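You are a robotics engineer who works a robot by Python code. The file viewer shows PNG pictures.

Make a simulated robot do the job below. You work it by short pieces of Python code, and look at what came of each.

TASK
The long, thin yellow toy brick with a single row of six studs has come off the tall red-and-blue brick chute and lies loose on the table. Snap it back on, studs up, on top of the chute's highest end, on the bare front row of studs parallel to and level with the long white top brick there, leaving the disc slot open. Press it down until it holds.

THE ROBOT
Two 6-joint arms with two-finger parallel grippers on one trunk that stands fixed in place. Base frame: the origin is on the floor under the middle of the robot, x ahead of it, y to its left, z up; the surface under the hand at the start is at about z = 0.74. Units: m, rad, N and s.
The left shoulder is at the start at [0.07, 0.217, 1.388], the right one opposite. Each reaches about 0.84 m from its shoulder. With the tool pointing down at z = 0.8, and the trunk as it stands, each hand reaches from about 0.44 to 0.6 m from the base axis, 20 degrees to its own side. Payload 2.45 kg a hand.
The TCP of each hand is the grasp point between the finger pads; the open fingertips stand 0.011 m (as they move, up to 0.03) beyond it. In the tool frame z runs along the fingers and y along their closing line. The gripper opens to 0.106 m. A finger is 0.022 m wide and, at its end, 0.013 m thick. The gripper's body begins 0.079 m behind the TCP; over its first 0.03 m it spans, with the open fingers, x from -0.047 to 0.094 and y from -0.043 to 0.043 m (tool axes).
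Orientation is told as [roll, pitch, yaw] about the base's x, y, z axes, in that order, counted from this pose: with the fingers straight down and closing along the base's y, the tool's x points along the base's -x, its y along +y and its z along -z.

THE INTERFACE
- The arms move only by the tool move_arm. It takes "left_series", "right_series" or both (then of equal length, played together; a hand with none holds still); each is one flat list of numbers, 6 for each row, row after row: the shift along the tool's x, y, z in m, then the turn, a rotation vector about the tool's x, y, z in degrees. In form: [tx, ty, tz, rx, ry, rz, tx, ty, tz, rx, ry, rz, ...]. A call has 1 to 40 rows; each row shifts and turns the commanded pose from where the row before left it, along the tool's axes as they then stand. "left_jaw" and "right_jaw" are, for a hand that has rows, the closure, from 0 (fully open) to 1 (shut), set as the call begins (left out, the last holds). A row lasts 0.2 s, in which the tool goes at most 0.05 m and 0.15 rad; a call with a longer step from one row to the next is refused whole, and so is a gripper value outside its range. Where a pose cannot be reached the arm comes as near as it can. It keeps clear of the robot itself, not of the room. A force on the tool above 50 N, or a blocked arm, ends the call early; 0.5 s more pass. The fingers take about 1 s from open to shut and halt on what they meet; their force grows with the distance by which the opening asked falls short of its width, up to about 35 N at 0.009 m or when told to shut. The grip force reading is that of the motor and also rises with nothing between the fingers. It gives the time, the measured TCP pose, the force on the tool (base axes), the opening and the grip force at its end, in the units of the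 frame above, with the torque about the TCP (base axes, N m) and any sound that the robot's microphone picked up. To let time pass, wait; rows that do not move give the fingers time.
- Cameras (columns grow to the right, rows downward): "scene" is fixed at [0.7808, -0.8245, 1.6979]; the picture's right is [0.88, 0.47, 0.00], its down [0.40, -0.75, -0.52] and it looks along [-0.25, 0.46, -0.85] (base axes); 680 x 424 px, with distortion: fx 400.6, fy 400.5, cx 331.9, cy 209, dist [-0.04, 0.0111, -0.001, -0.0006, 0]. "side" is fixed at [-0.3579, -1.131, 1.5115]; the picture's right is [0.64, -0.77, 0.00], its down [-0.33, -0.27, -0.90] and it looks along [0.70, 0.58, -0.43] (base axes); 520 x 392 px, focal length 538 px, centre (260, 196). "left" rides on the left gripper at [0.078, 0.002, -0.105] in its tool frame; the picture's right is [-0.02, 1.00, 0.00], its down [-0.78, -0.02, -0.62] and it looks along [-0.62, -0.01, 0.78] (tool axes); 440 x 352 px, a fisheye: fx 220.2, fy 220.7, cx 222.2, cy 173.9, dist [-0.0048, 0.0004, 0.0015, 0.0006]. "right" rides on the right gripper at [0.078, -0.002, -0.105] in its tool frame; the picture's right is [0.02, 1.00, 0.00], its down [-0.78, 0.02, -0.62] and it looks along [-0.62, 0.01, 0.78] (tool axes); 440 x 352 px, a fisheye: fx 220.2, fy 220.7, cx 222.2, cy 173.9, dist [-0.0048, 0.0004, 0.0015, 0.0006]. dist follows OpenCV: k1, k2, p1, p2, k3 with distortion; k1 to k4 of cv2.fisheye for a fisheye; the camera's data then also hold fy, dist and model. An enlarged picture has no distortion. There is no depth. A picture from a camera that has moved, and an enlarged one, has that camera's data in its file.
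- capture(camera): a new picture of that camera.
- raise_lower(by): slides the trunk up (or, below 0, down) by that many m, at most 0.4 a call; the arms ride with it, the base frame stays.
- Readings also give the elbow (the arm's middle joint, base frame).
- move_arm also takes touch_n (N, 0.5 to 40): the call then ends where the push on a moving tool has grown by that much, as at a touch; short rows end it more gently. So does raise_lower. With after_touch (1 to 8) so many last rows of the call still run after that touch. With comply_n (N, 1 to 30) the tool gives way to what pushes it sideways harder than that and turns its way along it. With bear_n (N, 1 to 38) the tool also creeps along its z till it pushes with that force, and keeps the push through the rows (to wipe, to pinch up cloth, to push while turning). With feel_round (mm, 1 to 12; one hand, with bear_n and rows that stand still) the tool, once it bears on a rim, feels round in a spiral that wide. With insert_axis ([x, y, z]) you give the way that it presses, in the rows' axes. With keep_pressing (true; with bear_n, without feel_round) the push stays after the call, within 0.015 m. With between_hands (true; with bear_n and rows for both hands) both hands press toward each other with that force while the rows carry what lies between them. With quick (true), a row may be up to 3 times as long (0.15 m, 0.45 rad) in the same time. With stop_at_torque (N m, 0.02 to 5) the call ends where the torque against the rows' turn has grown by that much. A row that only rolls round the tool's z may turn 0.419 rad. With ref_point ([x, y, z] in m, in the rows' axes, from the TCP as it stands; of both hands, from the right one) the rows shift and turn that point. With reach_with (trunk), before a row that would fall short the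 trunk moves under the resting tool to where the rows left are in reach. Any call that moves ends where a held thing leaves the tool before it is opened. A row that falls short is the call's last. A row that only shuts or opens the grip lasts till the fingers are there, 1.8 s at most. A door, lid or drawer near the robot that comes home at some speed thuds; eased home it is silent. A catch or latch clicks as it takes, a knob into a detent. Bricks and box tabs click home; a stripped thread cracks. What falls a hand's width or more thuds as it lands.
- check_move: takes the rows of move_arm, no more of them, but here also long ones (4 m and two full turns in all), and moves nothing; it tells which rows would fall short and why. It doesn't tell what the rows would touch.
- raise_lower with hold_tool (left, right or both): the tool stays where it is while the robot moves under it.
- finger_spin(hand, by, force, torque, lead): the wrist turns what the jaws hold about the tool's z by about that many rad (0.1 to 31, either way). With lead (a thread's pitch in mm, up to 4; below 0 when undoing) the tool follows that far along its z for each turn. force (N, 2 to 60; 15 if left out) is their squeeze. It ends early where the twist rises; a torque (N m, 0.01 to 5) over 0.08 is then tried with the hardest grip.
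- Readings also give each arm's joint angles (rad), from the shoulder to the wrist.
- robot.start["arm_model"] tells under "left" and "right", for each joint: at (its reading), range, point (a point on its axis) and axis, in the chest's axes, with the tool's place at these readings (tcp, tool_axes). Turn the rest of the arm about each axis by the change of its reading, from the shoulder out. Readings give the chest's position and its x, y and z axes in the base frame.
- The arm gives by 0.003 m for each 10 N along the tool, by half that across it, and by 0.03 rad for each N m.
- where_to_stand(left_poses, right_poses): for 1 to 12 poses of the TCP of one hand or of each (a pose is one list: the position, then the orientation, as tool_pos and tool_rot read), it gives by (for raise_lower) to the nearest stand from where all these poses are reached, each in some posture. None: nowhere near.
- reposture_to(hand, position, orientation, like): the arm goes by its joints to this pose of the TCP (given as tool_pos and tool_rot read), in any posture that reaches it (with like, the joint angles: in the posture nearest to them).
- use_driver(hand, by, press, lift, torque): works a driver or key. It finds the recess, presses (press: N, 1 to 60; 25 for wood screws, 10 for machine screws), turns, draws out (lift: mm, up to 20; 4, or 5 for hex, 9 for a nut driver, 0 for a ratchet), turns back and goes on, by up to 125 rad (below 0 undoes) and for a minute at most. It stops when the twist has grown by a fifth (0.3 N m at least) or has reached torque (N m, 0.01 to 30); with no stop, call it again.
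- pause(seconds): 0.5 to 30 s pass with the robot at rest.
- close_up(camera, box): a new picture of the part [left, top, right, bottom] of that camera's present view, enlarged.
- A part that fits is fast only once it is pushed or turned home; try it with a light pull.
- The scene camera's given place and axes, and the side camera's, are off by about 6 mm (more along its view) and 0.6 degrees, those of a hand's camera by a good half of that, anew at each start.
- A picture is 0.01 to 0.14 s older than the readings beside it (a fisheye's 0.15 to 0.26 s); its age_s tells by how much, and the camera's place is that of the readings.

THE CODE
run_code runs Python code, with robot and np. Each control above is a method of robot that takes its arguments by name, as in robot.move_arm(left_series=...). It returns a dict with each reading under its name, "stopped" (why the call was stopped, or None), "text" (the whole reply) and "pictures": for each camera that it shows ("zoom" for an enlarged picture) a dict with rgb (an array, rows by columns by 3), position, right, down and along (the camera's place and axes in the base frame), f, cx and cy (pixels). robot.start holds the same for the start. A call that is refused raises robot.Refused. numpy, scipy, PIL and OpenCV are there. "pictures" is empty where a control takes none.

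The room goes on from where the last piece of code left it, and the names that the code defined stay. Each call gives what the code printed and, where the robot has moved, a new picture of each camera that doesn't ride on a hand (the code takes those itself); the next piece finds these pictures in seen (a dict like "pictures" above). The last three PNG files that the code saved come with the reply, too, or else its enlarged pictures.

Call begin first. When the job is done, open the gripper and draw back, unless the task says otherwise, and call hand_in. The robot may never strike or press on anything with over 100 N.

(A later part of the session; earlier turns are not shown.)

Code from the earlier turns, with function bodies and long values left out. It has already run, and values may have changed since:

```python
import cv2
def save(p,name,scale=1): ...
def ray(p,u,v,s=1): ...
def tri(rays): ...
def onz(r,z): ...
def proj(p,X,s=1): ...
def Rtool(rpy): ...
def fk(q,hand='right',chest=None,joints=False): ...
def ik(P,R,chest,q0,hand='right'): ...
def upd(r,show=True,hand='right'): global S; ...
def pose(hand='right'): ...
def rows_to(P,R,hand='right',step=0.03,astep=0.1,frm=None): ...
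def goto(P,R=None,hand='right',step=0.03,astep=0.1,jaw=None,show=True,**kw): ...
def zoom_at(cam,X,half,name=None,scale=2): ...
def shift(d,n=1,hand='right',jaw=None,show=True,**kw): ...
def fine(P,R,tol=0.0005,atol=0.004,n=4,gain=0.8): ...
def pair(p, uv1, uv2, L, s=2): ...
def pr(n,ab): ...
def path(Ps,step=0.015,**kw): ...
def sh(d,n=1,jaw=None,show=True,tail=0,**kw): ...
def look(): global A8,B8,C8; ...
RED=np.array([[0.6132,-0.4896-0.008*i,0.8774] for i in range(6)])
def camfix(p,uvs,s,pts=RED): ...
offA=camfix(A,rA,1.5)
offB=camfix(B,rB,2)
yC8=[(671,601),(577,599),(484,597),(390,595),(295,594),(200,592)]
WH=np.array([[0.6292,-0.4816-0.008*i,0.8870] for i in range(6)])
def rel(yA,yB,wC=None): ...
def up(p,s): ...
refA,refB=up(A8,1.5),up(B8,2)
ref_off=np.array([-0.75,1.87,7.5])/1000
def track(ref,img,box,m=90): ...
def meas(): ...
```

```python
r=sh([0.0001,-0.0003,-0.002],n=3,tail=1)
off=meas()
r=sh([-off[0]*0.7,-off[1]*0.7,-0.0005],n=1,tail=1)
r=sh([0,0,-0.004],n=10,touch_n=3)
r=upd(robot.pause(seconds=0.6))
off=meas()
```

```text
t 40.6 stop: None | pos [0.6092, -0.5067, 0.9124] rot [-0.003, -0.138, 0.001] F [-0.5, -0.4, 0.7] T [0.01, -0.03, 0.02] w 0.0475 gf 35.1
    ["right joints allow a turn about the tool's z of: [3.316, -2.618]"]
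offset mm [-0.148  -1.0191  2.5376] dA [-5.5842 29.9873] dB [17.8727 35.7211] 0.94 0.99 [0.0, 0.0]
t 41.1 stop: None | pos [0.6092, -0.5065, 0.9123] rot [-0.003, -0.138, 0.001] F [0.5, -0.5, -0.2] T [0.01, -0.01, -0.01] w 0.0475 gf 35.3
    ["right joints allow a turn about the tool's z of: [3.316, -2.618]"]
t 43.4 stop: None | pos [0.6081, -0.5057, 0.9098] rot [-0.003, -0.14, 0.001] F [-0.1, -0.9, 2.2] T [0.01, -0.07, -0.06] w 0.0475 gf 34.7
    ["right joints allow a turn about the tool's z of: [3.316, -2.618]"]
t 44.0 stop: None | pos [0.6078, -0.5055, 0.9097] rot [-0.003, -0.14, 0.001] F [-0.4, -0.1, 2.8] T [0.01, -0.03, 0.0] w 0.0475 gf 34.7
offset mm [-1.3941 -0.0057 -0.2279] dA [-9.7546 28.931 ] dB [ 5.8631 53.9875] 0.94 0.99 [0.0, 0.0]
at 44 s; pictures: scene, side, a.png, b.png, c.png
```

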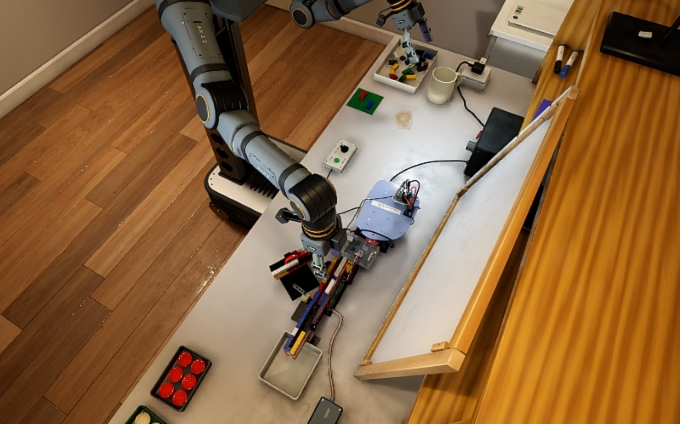

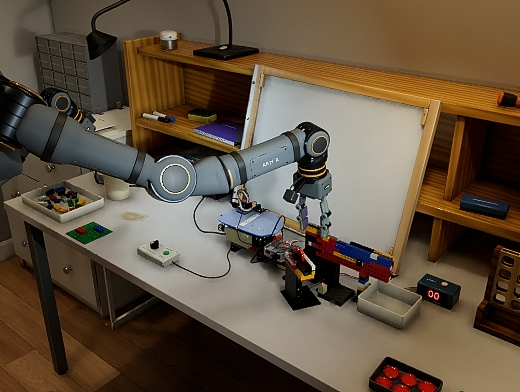

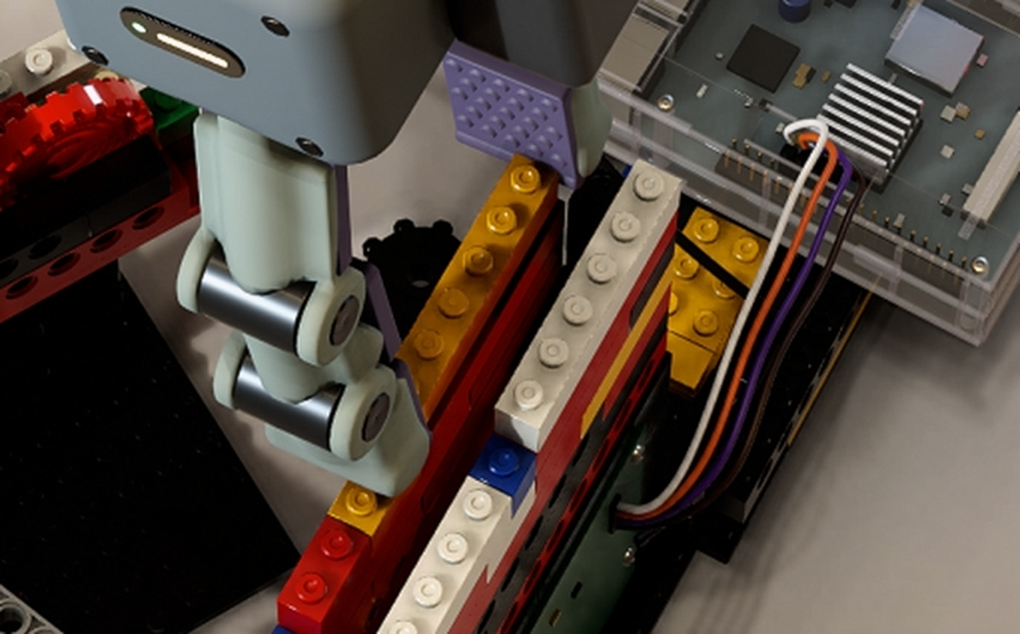

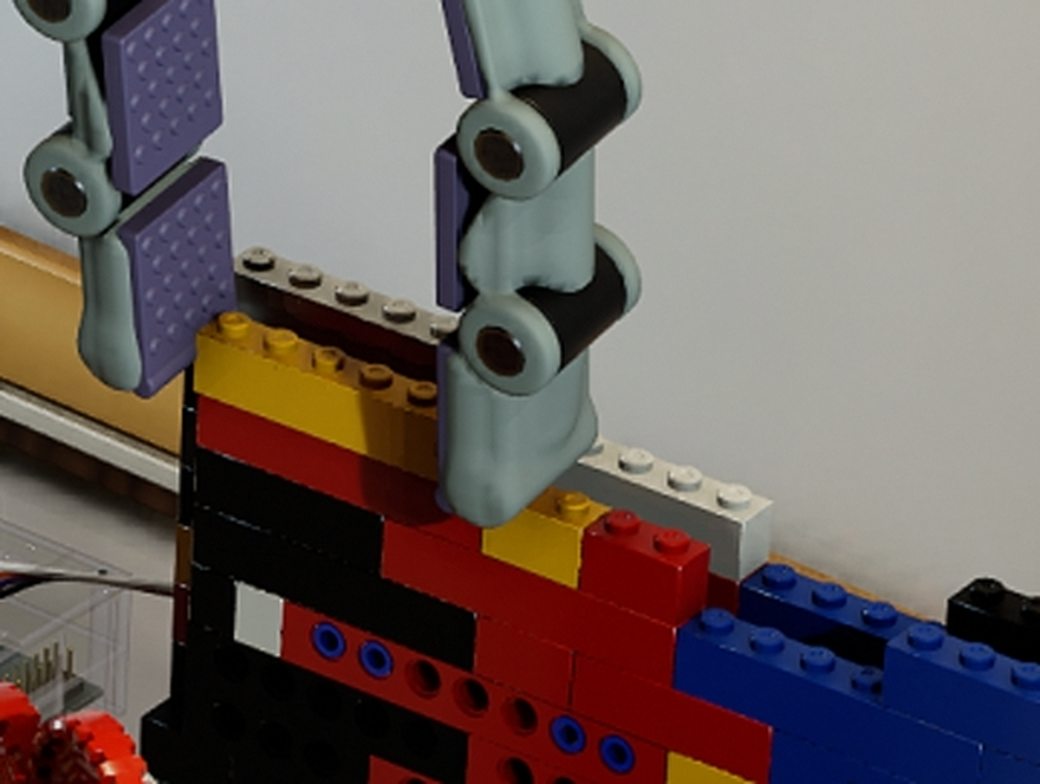

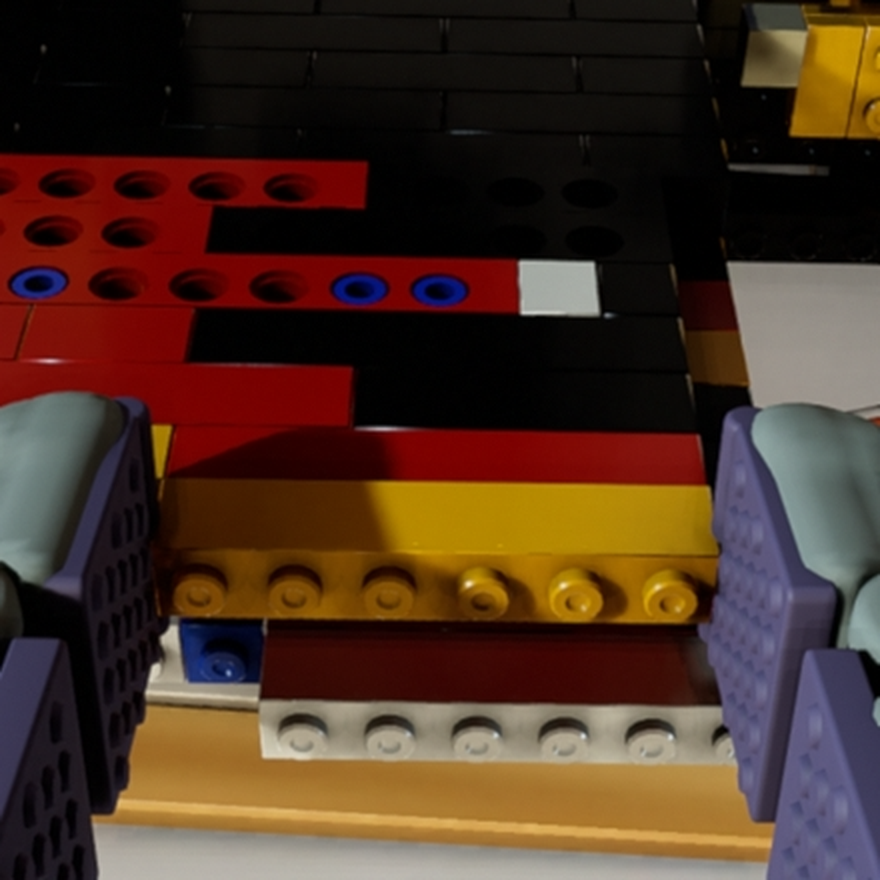

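```python
r=sh([0.0004,0,0.0012],n=2,tail=1)
off=meas()
for i in range(3):
    if abs(off[0])<0.0003 and abs(off[1])<0.0003: break
    r=sh([-off[0]*0.7,-off[1]*0.7,0],n=2,tail=1)
    off=meas()
```

```text
t 44.7 stop: None | pos [0.6082, -0.5056, 0.9098] rot [-0.003, -0.138, 0.001] F [-0.7, 0.1, 1.4] T [0.05, 0.03, 0.01] w 0.0475 gf 34.6
    ["right joints allow a turn about the tool's z of: [3.316, -2.618]"]
offset mm [-1.2028 -0.055  -0.1686] dA [-8.8376 29.6417] dB [ 6.8634 53.172 ] 0.94 0.98 [0.0, 0.0]
t 45.5 stop: None | pos [0.6092, -0.5072, 0.9092] rot [-0.003, -0.138, 0.001] F [-0.2, -0.3, 1.8] T [0.06, 0.01, 0.06] w 0.0475 gf 34.8
    ["right joints allow a turn about the tool's z of: [3.316, -2.618]"]
offset mm [-0.3875 -0.1686 -0.1127] dA [-4.5755 32.1448] dB [11.0479 51.0409] 0.94 0.99 [0.0, 0.0]
t 46.1 stop: None | pos [0.611, -0.5064, 0.9106] rot [-0.003, -0.138, 0.001] F [-1.5, 0.6, 1.3] T [0.01, 0.02, -0.01] w 0.0475 gf 34.9
    ["right joints allow a turn about the tool's z of: [3.316, -2.618]"]
offset mm [ 0.6484 -0.2507 -0.0914] dA [ 0.9916 35.397 ] dB [15.7333 48.3654] 0.94 0.98 [0.0, 0.0]
t 46.8 stop: None | pos [0.6111, -0.5064, 0.9105] rot [-0.003, -0.14, 0.001] F [0.4, 0.7, 1.9] T [0.04, 0.03, -0.02] w 0.0475 gf 34.8
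    ["right joints allow a turn about the tool's z of: [3.316, -2.618]"]
offset mm [ 0.918  -0.2009 -0.1397] dA [ 2.6453 36.0522] dB [16.4913 47.8348] 0.94 0.98 [0.0, 0.0]
at 47 s; pictures: scene, side, a.png, b.png, c.png
```

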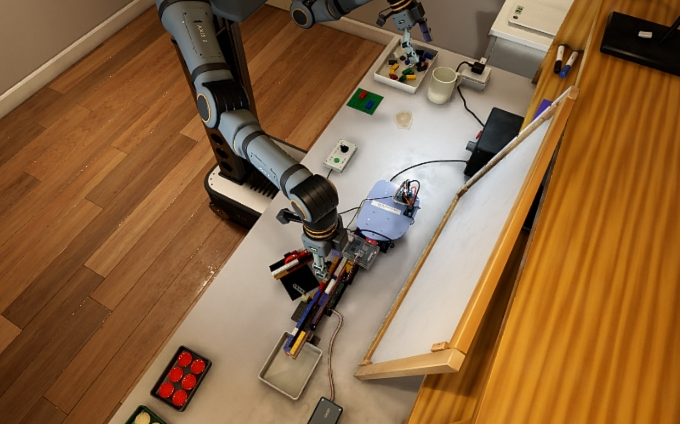

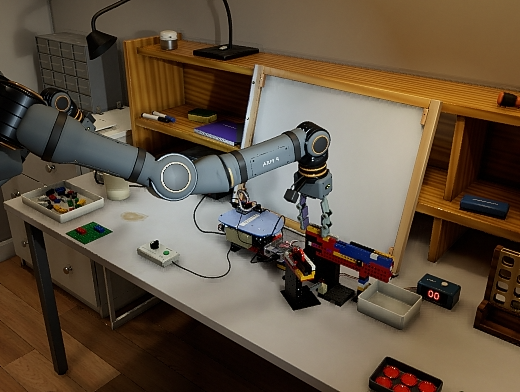

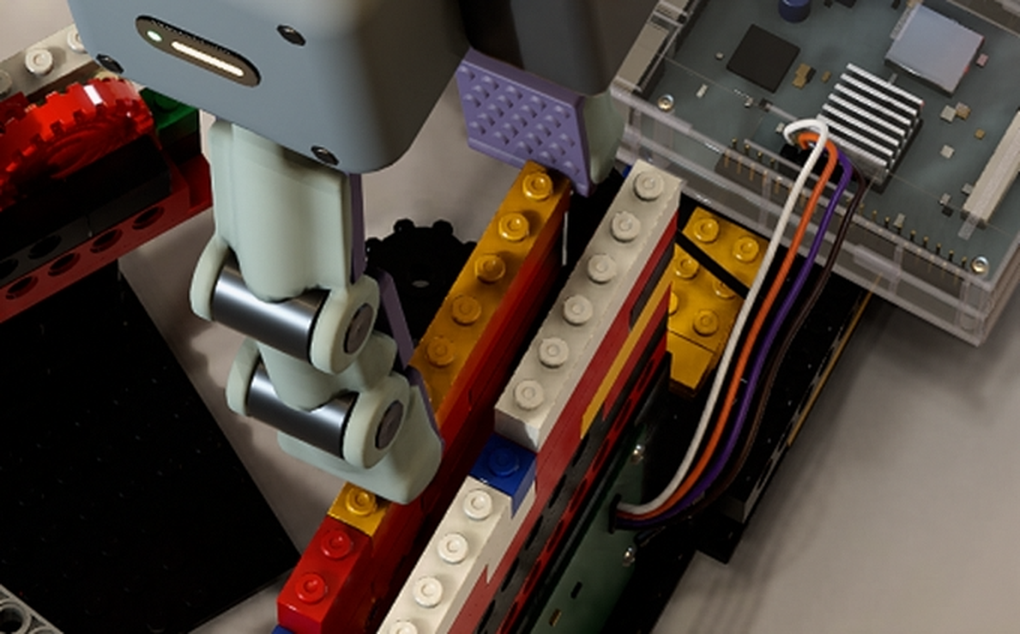

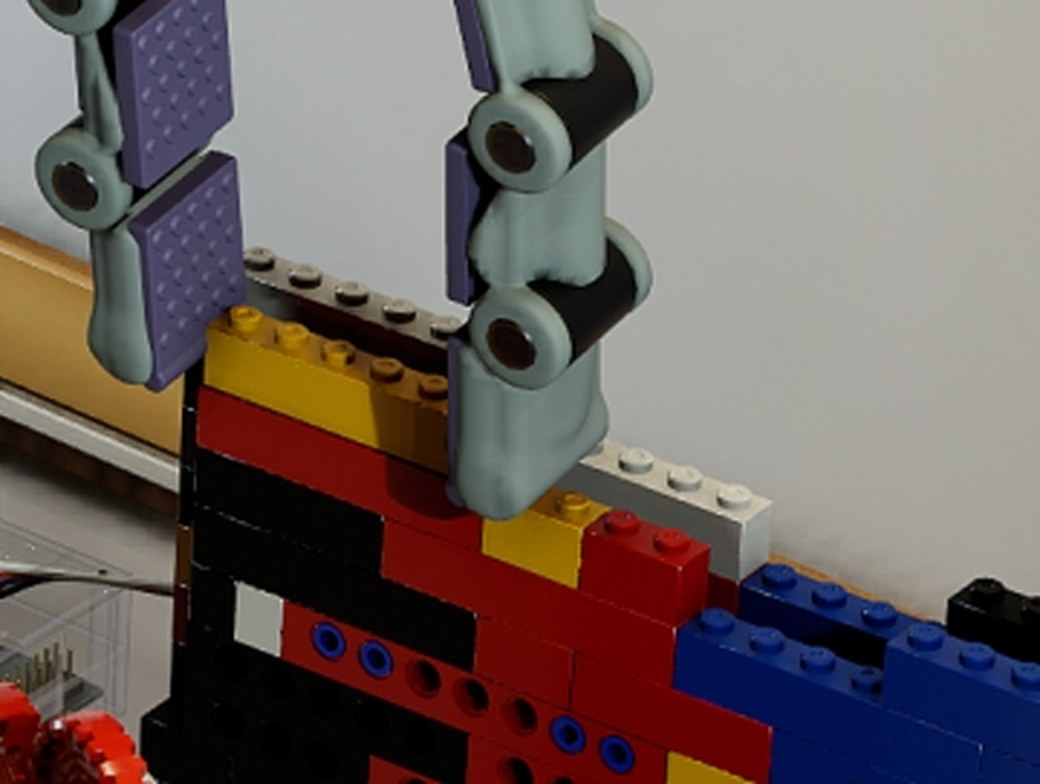

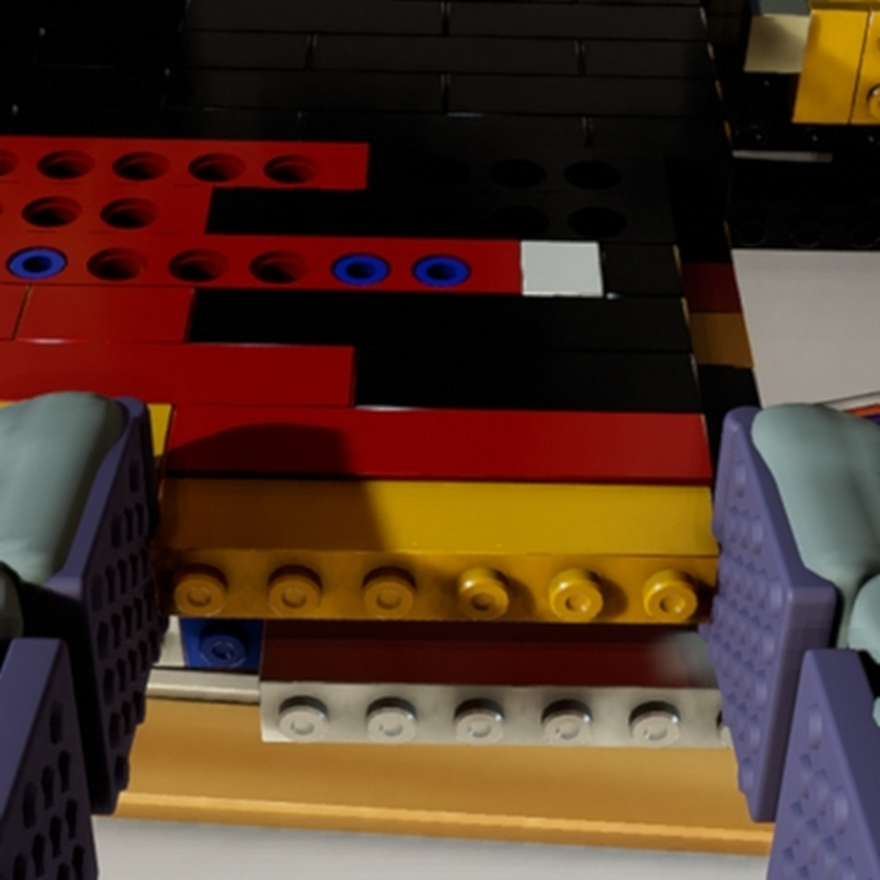

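```python
for i in range(4):
    e=off-np.array([0.00015,0,0])
    if abs(e[0])<0.00035 and abs(e[1])<0.00035: break
    r=sh([-e[0]*0.5,-e[1]*0.5,0],n=1,tail=2)
    off=meas()
```

```text
t 47.5 stop: None | pos [0.6098, -0.5063, 0.9088] rot [-0.003, -0.14, -0.001] F [0.5, -0.7, 2.3] T [0.02, -0.05, -0.03] w 0.0475 gf 34.8
    ["right joints allow a turn about the tool's z of: [3.316, -2.618]"]
offset mm [ 0.2776  0.2739 -0.166 ] dA [ 0.4659 31.885 ] dB [11.1287 48.6649] 0.94 0.99 [0.0, 0.0]
at 48 s; pictures: scene, side, a.png, b.png, c.png
```

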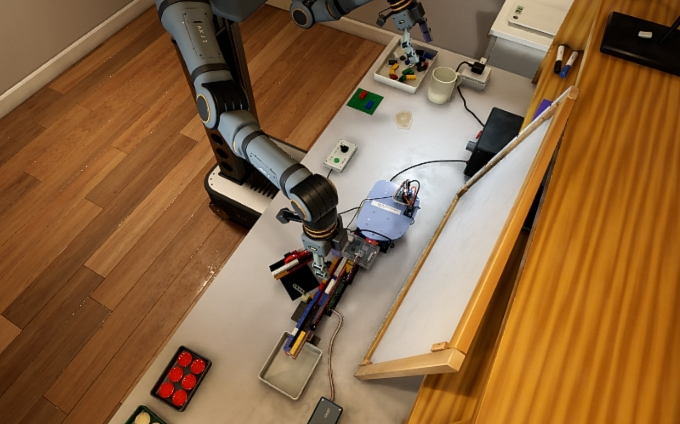

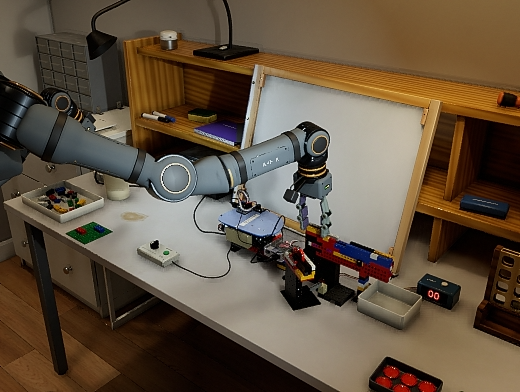

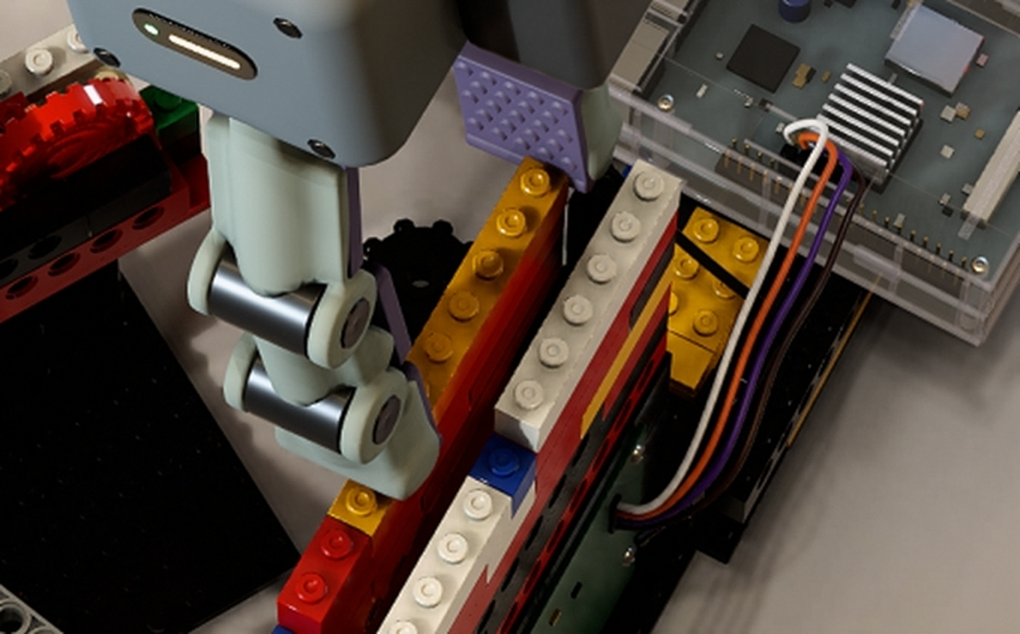

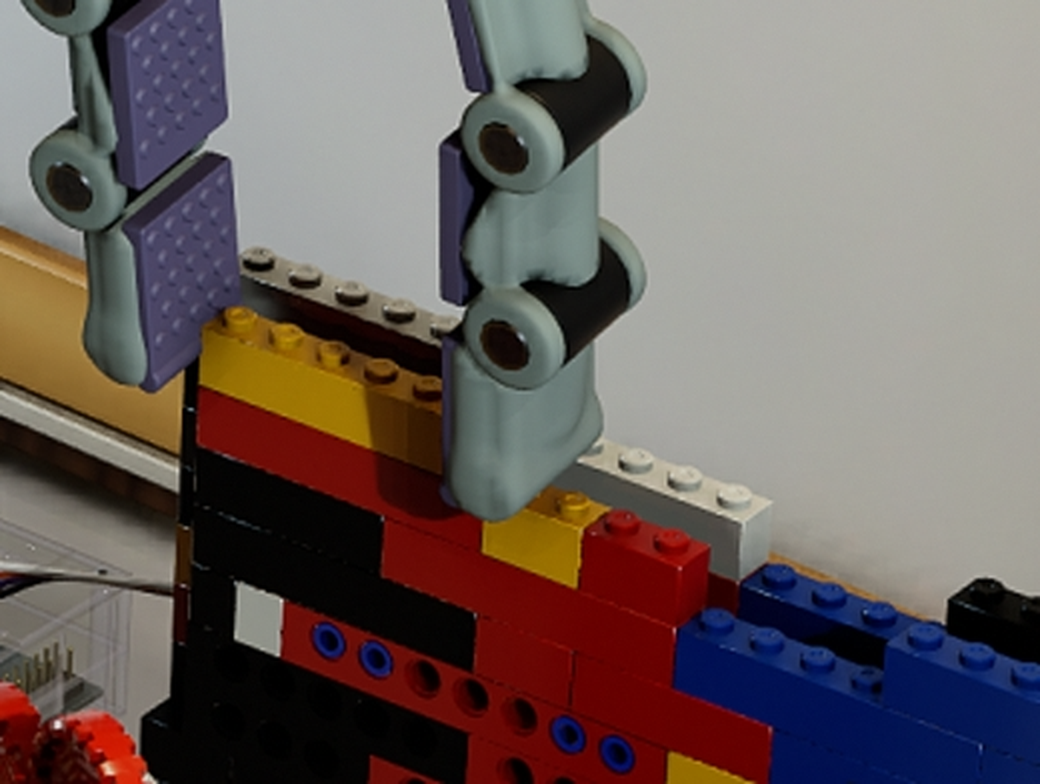

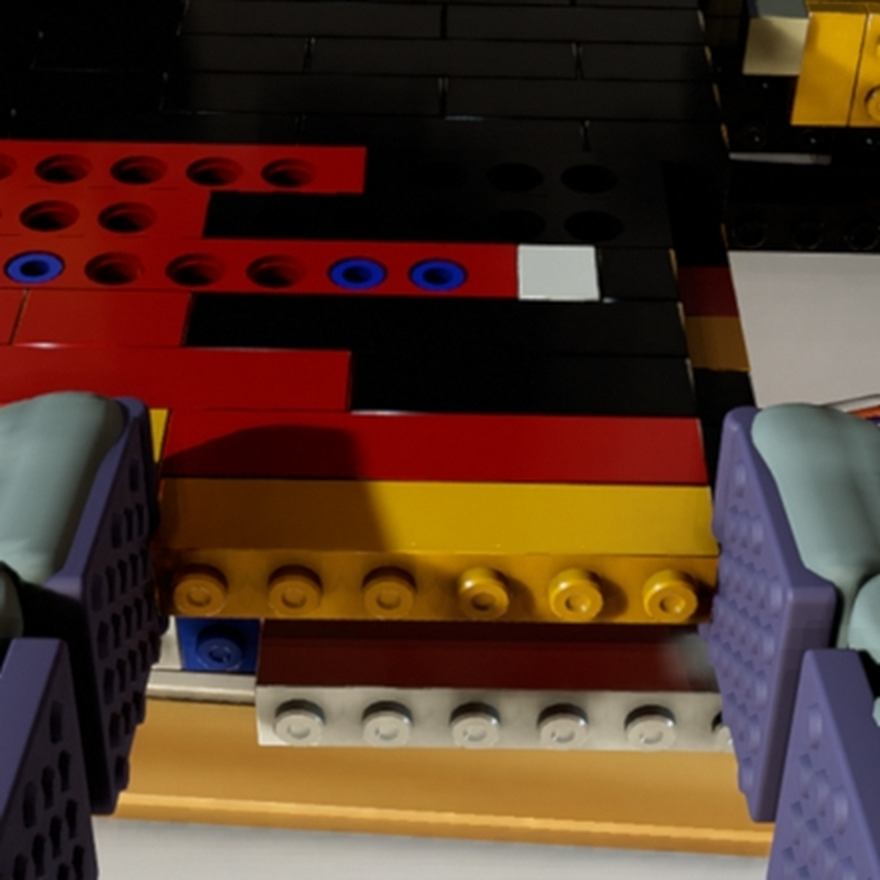

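```python
r=sh([0,0,-0.003],n=6,tail=2,touch_n=14)
off=meas()
```

```text
t 49.3 stop: None | pos [0.6089, -0.5042, 0.9095] rot [-0.003, -0.141, 0.001] F [-0.5, 0.8, 6.9] T [0.11, -0.06, 0.03] w 0.0475 gf 34.6
    ["right joints allow a turn about the tool's z of: [3.316, -2.618]"]
offset mm [-0.4142  0.98   -0.4361] dA [-1.3504 27.2114] dB [ 3.974  50.5604] 0.95 0.98 [0.0, 0.0]
at 49 s; pictures: scene, side, a.png, b.png, c.png
```

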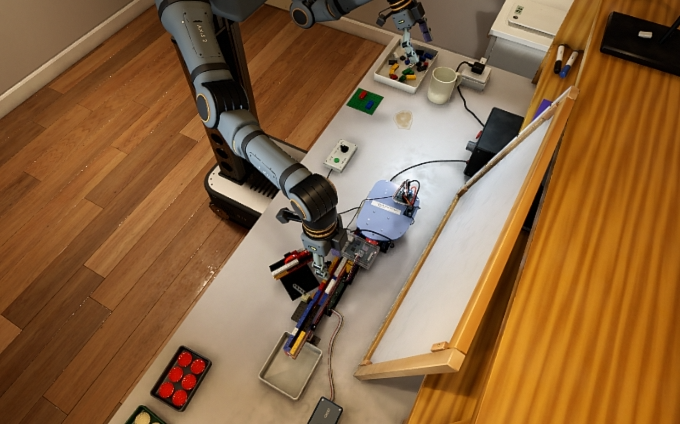

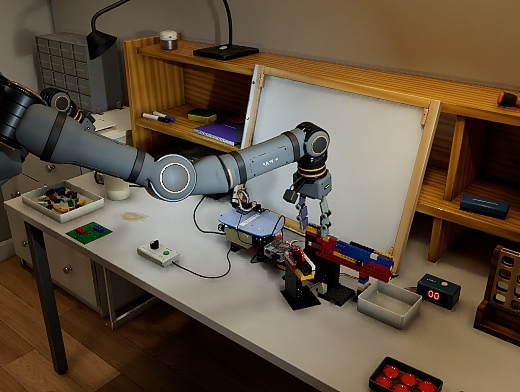

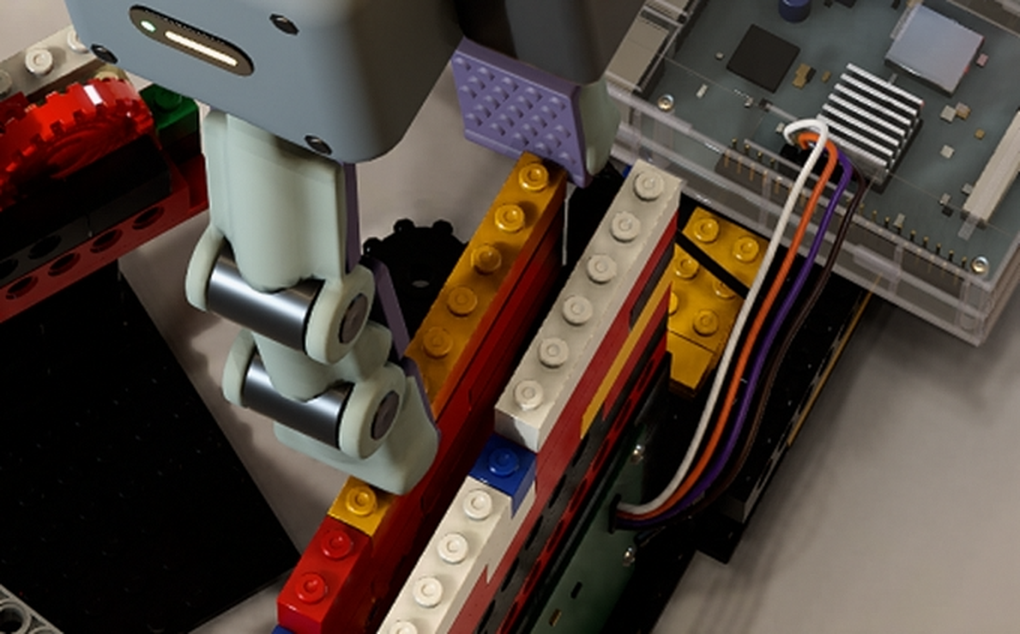

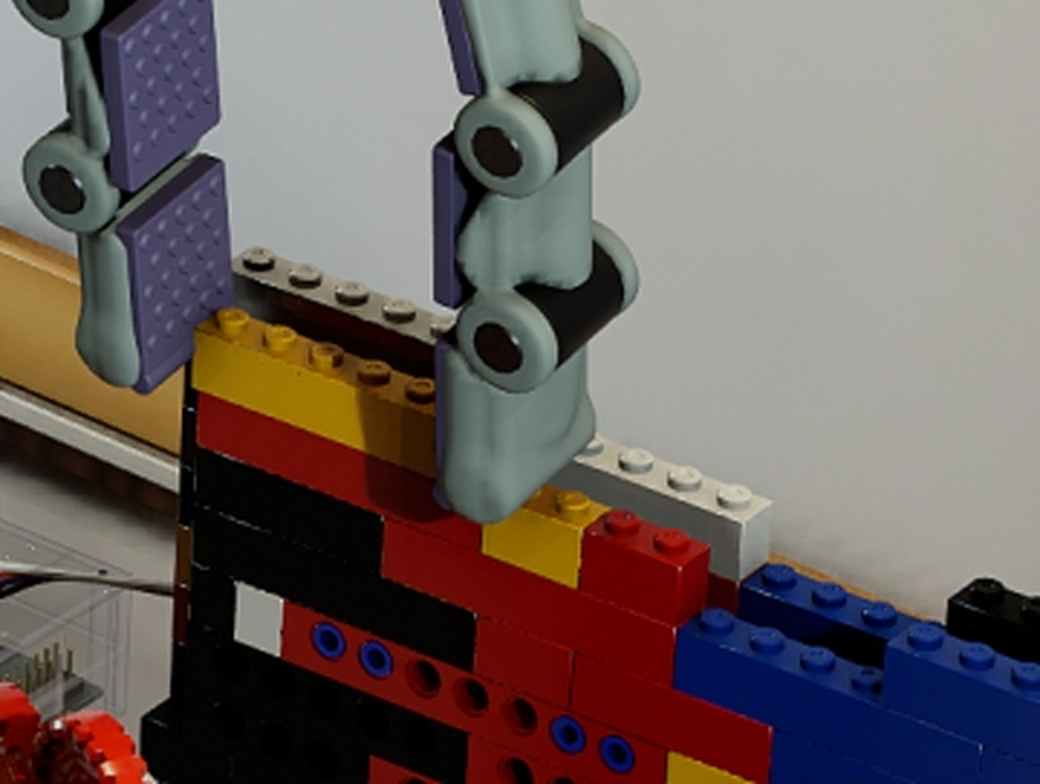

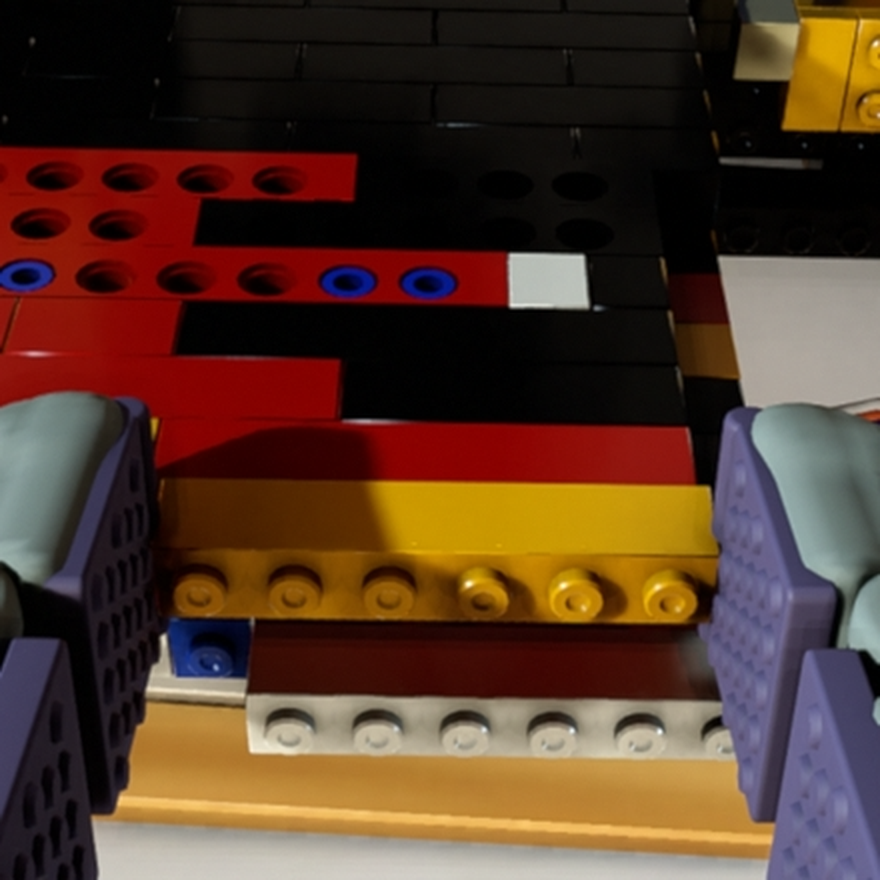

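```python
r=sh([0.0005,-0.0011,0],n=2,tail=2)
off=meas()
```

```text
t 50.2 stop: None | pos [0.6092, -0.5047, 0.9096] rot [-0.002, -0.138, 0.002] F [0.1, 0.5, 5.3] T [0.07, -0.01, 0.02] w 0.0475 gf 35.2
    ["right joints allow a turn about the tool's z of: [3.316, -2.618]"]
offset mm [-0.2486  0.5935 -0.3507] dA [-1.5418 29.2465] dB [ 7.1011 50.5275] 0.94 0.98 [0.0, 0.0]
at 50 s; pictures: scene, side, a.png, b.png, c.png
```

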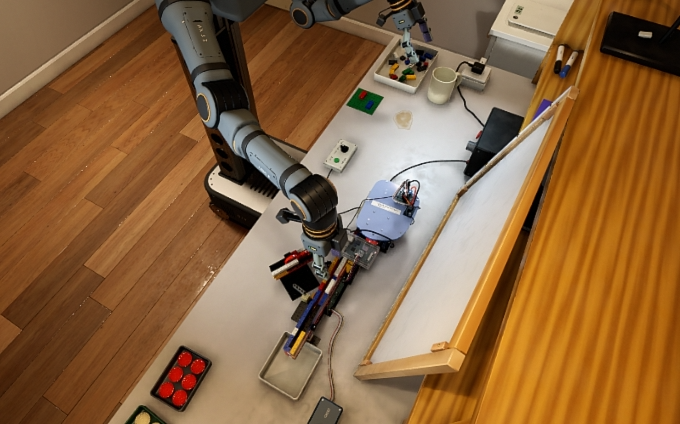

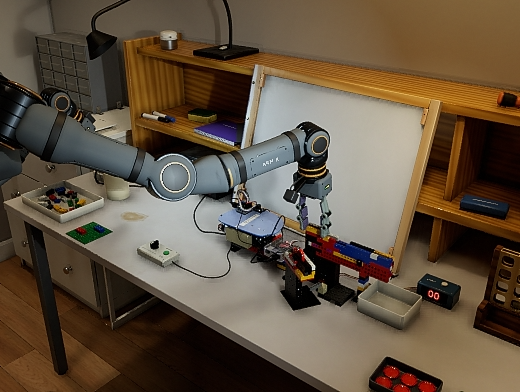

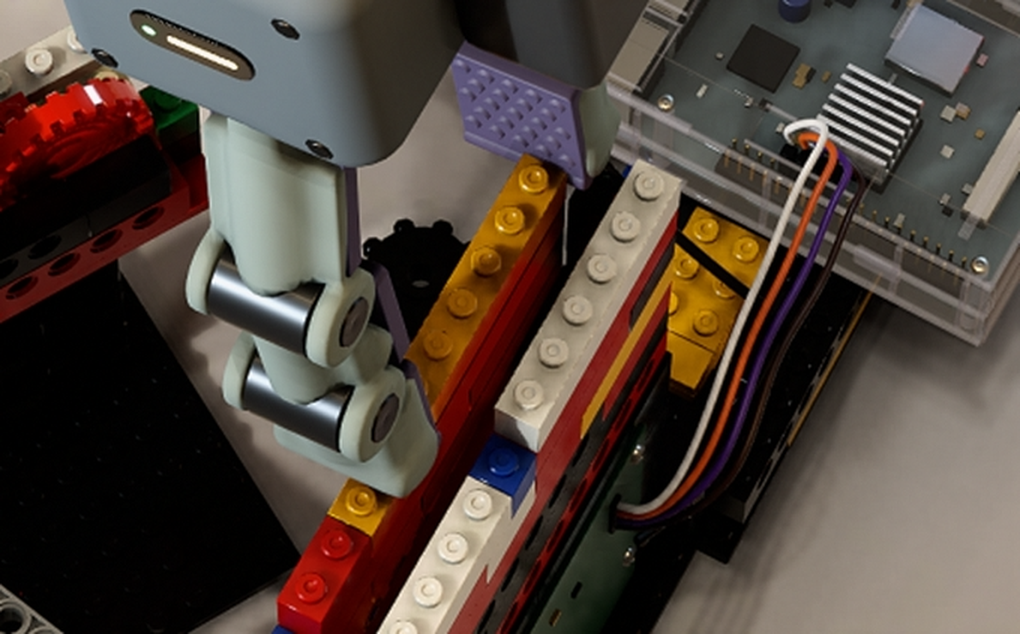

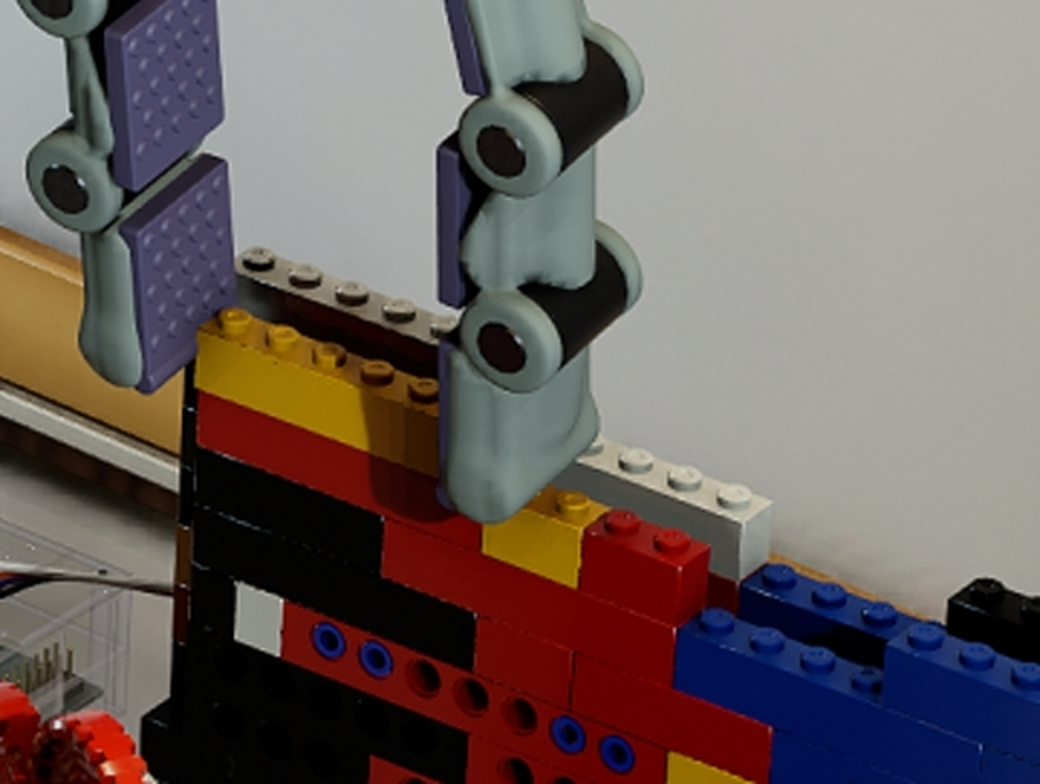

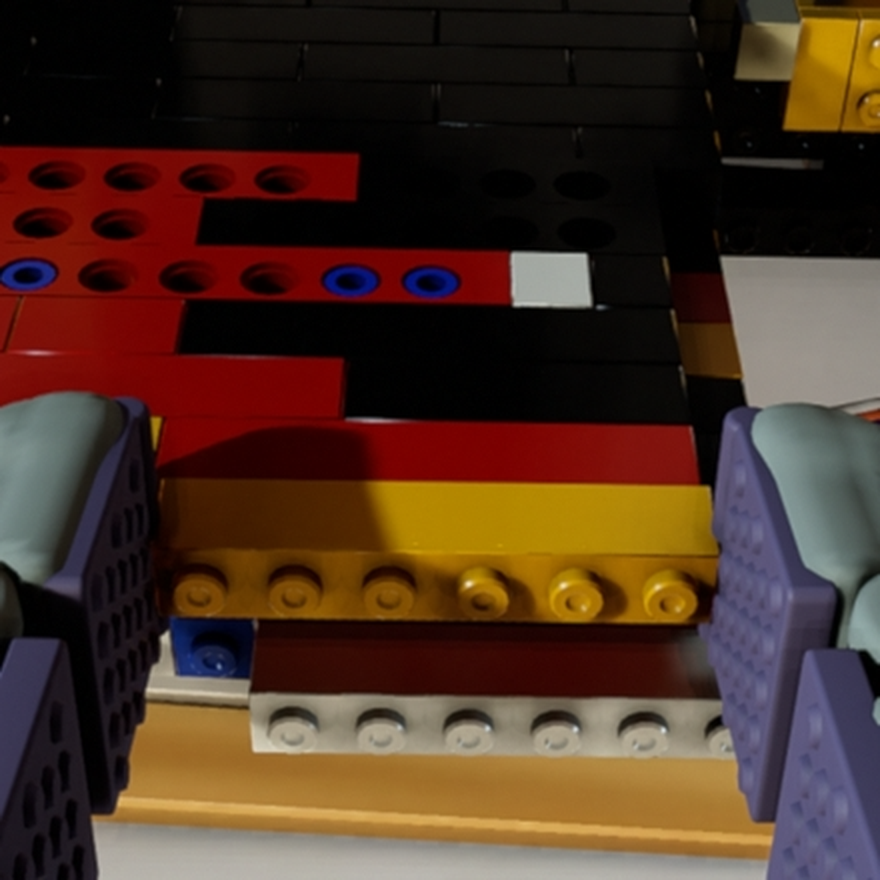

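```python
r=sh([0.0005,-0.0009,-0.0005],n=2,tail=2)
off=meas()
```

```text
t 51.1 stop: None | pos [0.6095, -0.5073, 0.9094] rot [-0.002, -0.138, 0.002] F [0.1, 1.2, 4.7] T [0.11, -0.01, -0.04] w 0.0475 gf 34.8
    ["right joints allow a turn about the tool's z of: [3.316, -2.618]"]
offset mm [ 0.14   -0.3428 -0.3565] dA [-2.1533 35.1687] dB [14.1252 51.5495] 0.94 0.99 [0.0, 0.0]
at 51 s; pictures: scene, side, a.png, b.png, c.png
```

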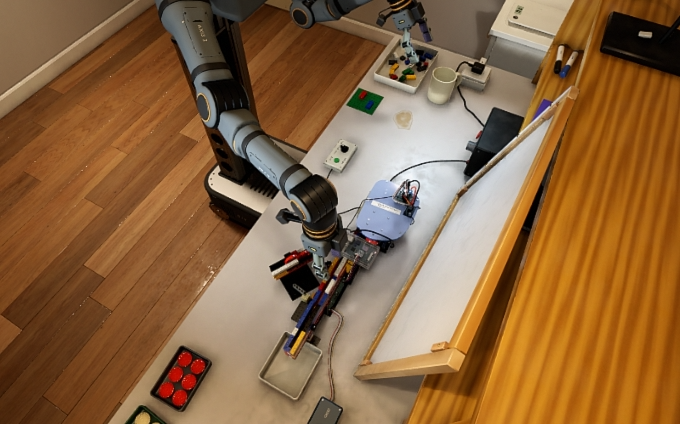

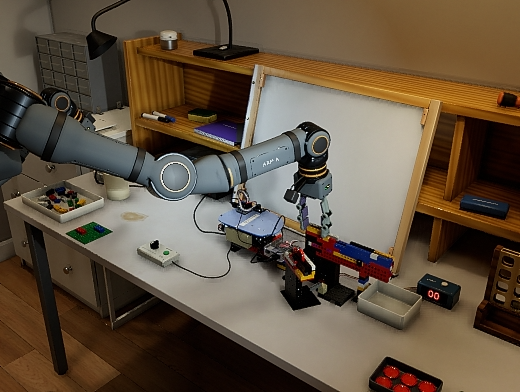

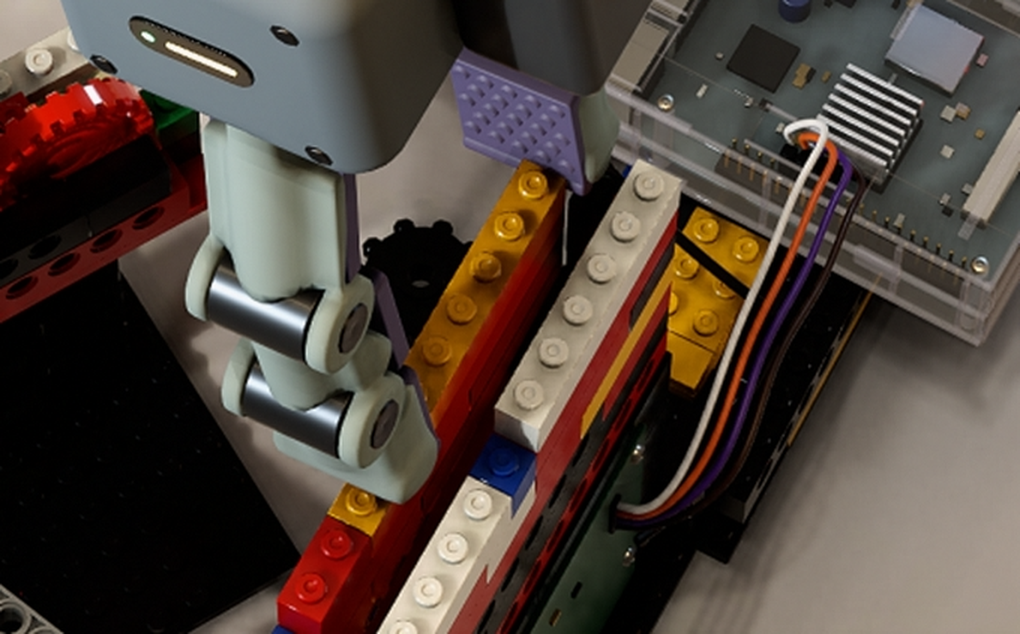

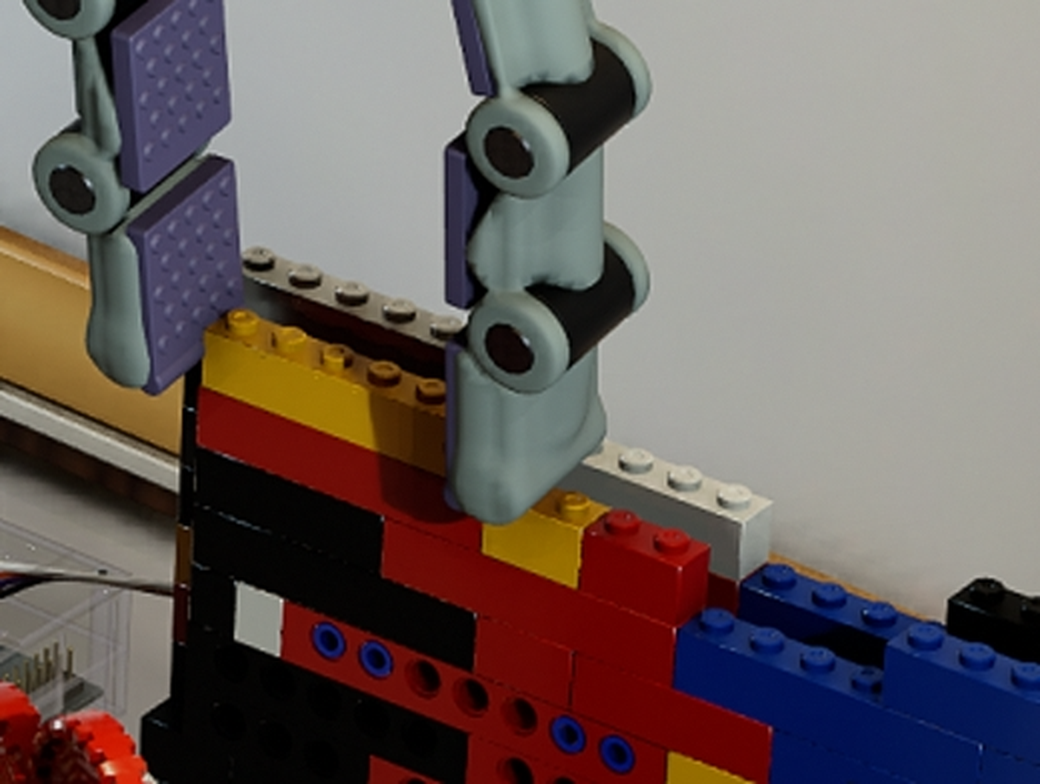

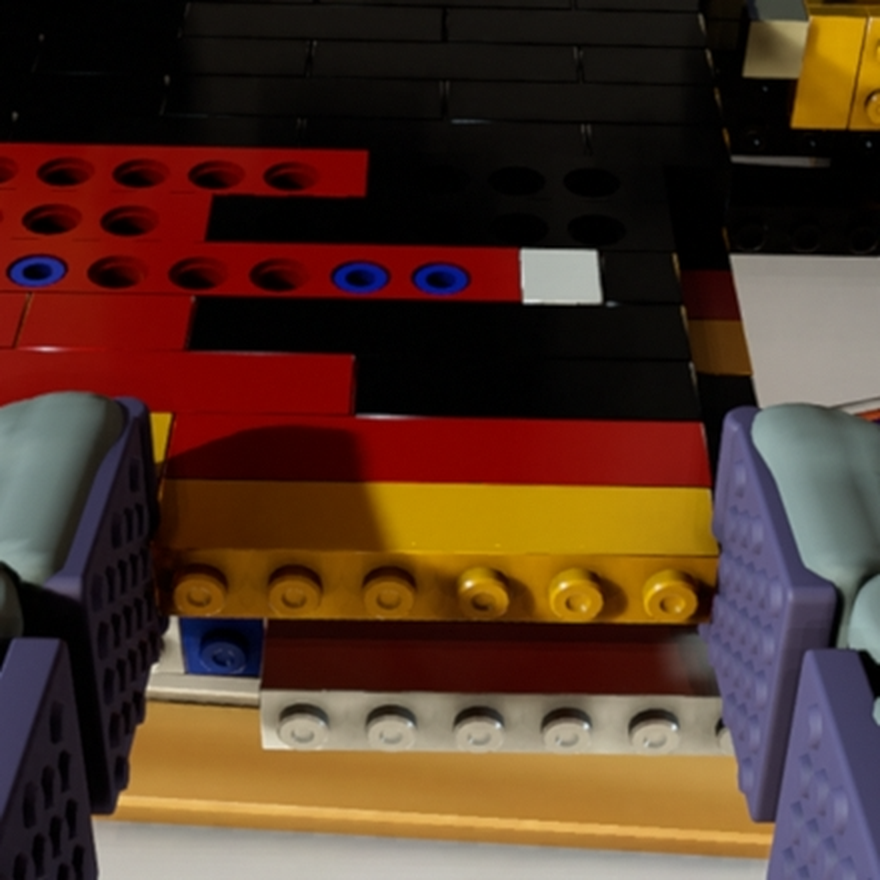

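```python
r=sh([0,0,-0.0045],n=4,tail=2,touch_n=20)
off=meas()
```

```text
t 52.5 stop: None | pos [0.6094, -0.5074, 0.9091] rot [-0.003, -0.145, 0.001] F [-1.1, -0.6, 13.1] T [0.13, -0.07, -0.01] w 0.0475 gf 34.5
    ["right joints allow a turn about the tool's z of: [3.316, -2.618]"]
offset mm [ 0.2721 -0.6167 -0.6634] dA [-2.2542 37.8012] dB [16.1332 53.689 ] 0.94 0.98 [0.0, 0.0]
at 53 s; pictures: scene, side, a.png, b.png, c.png
```

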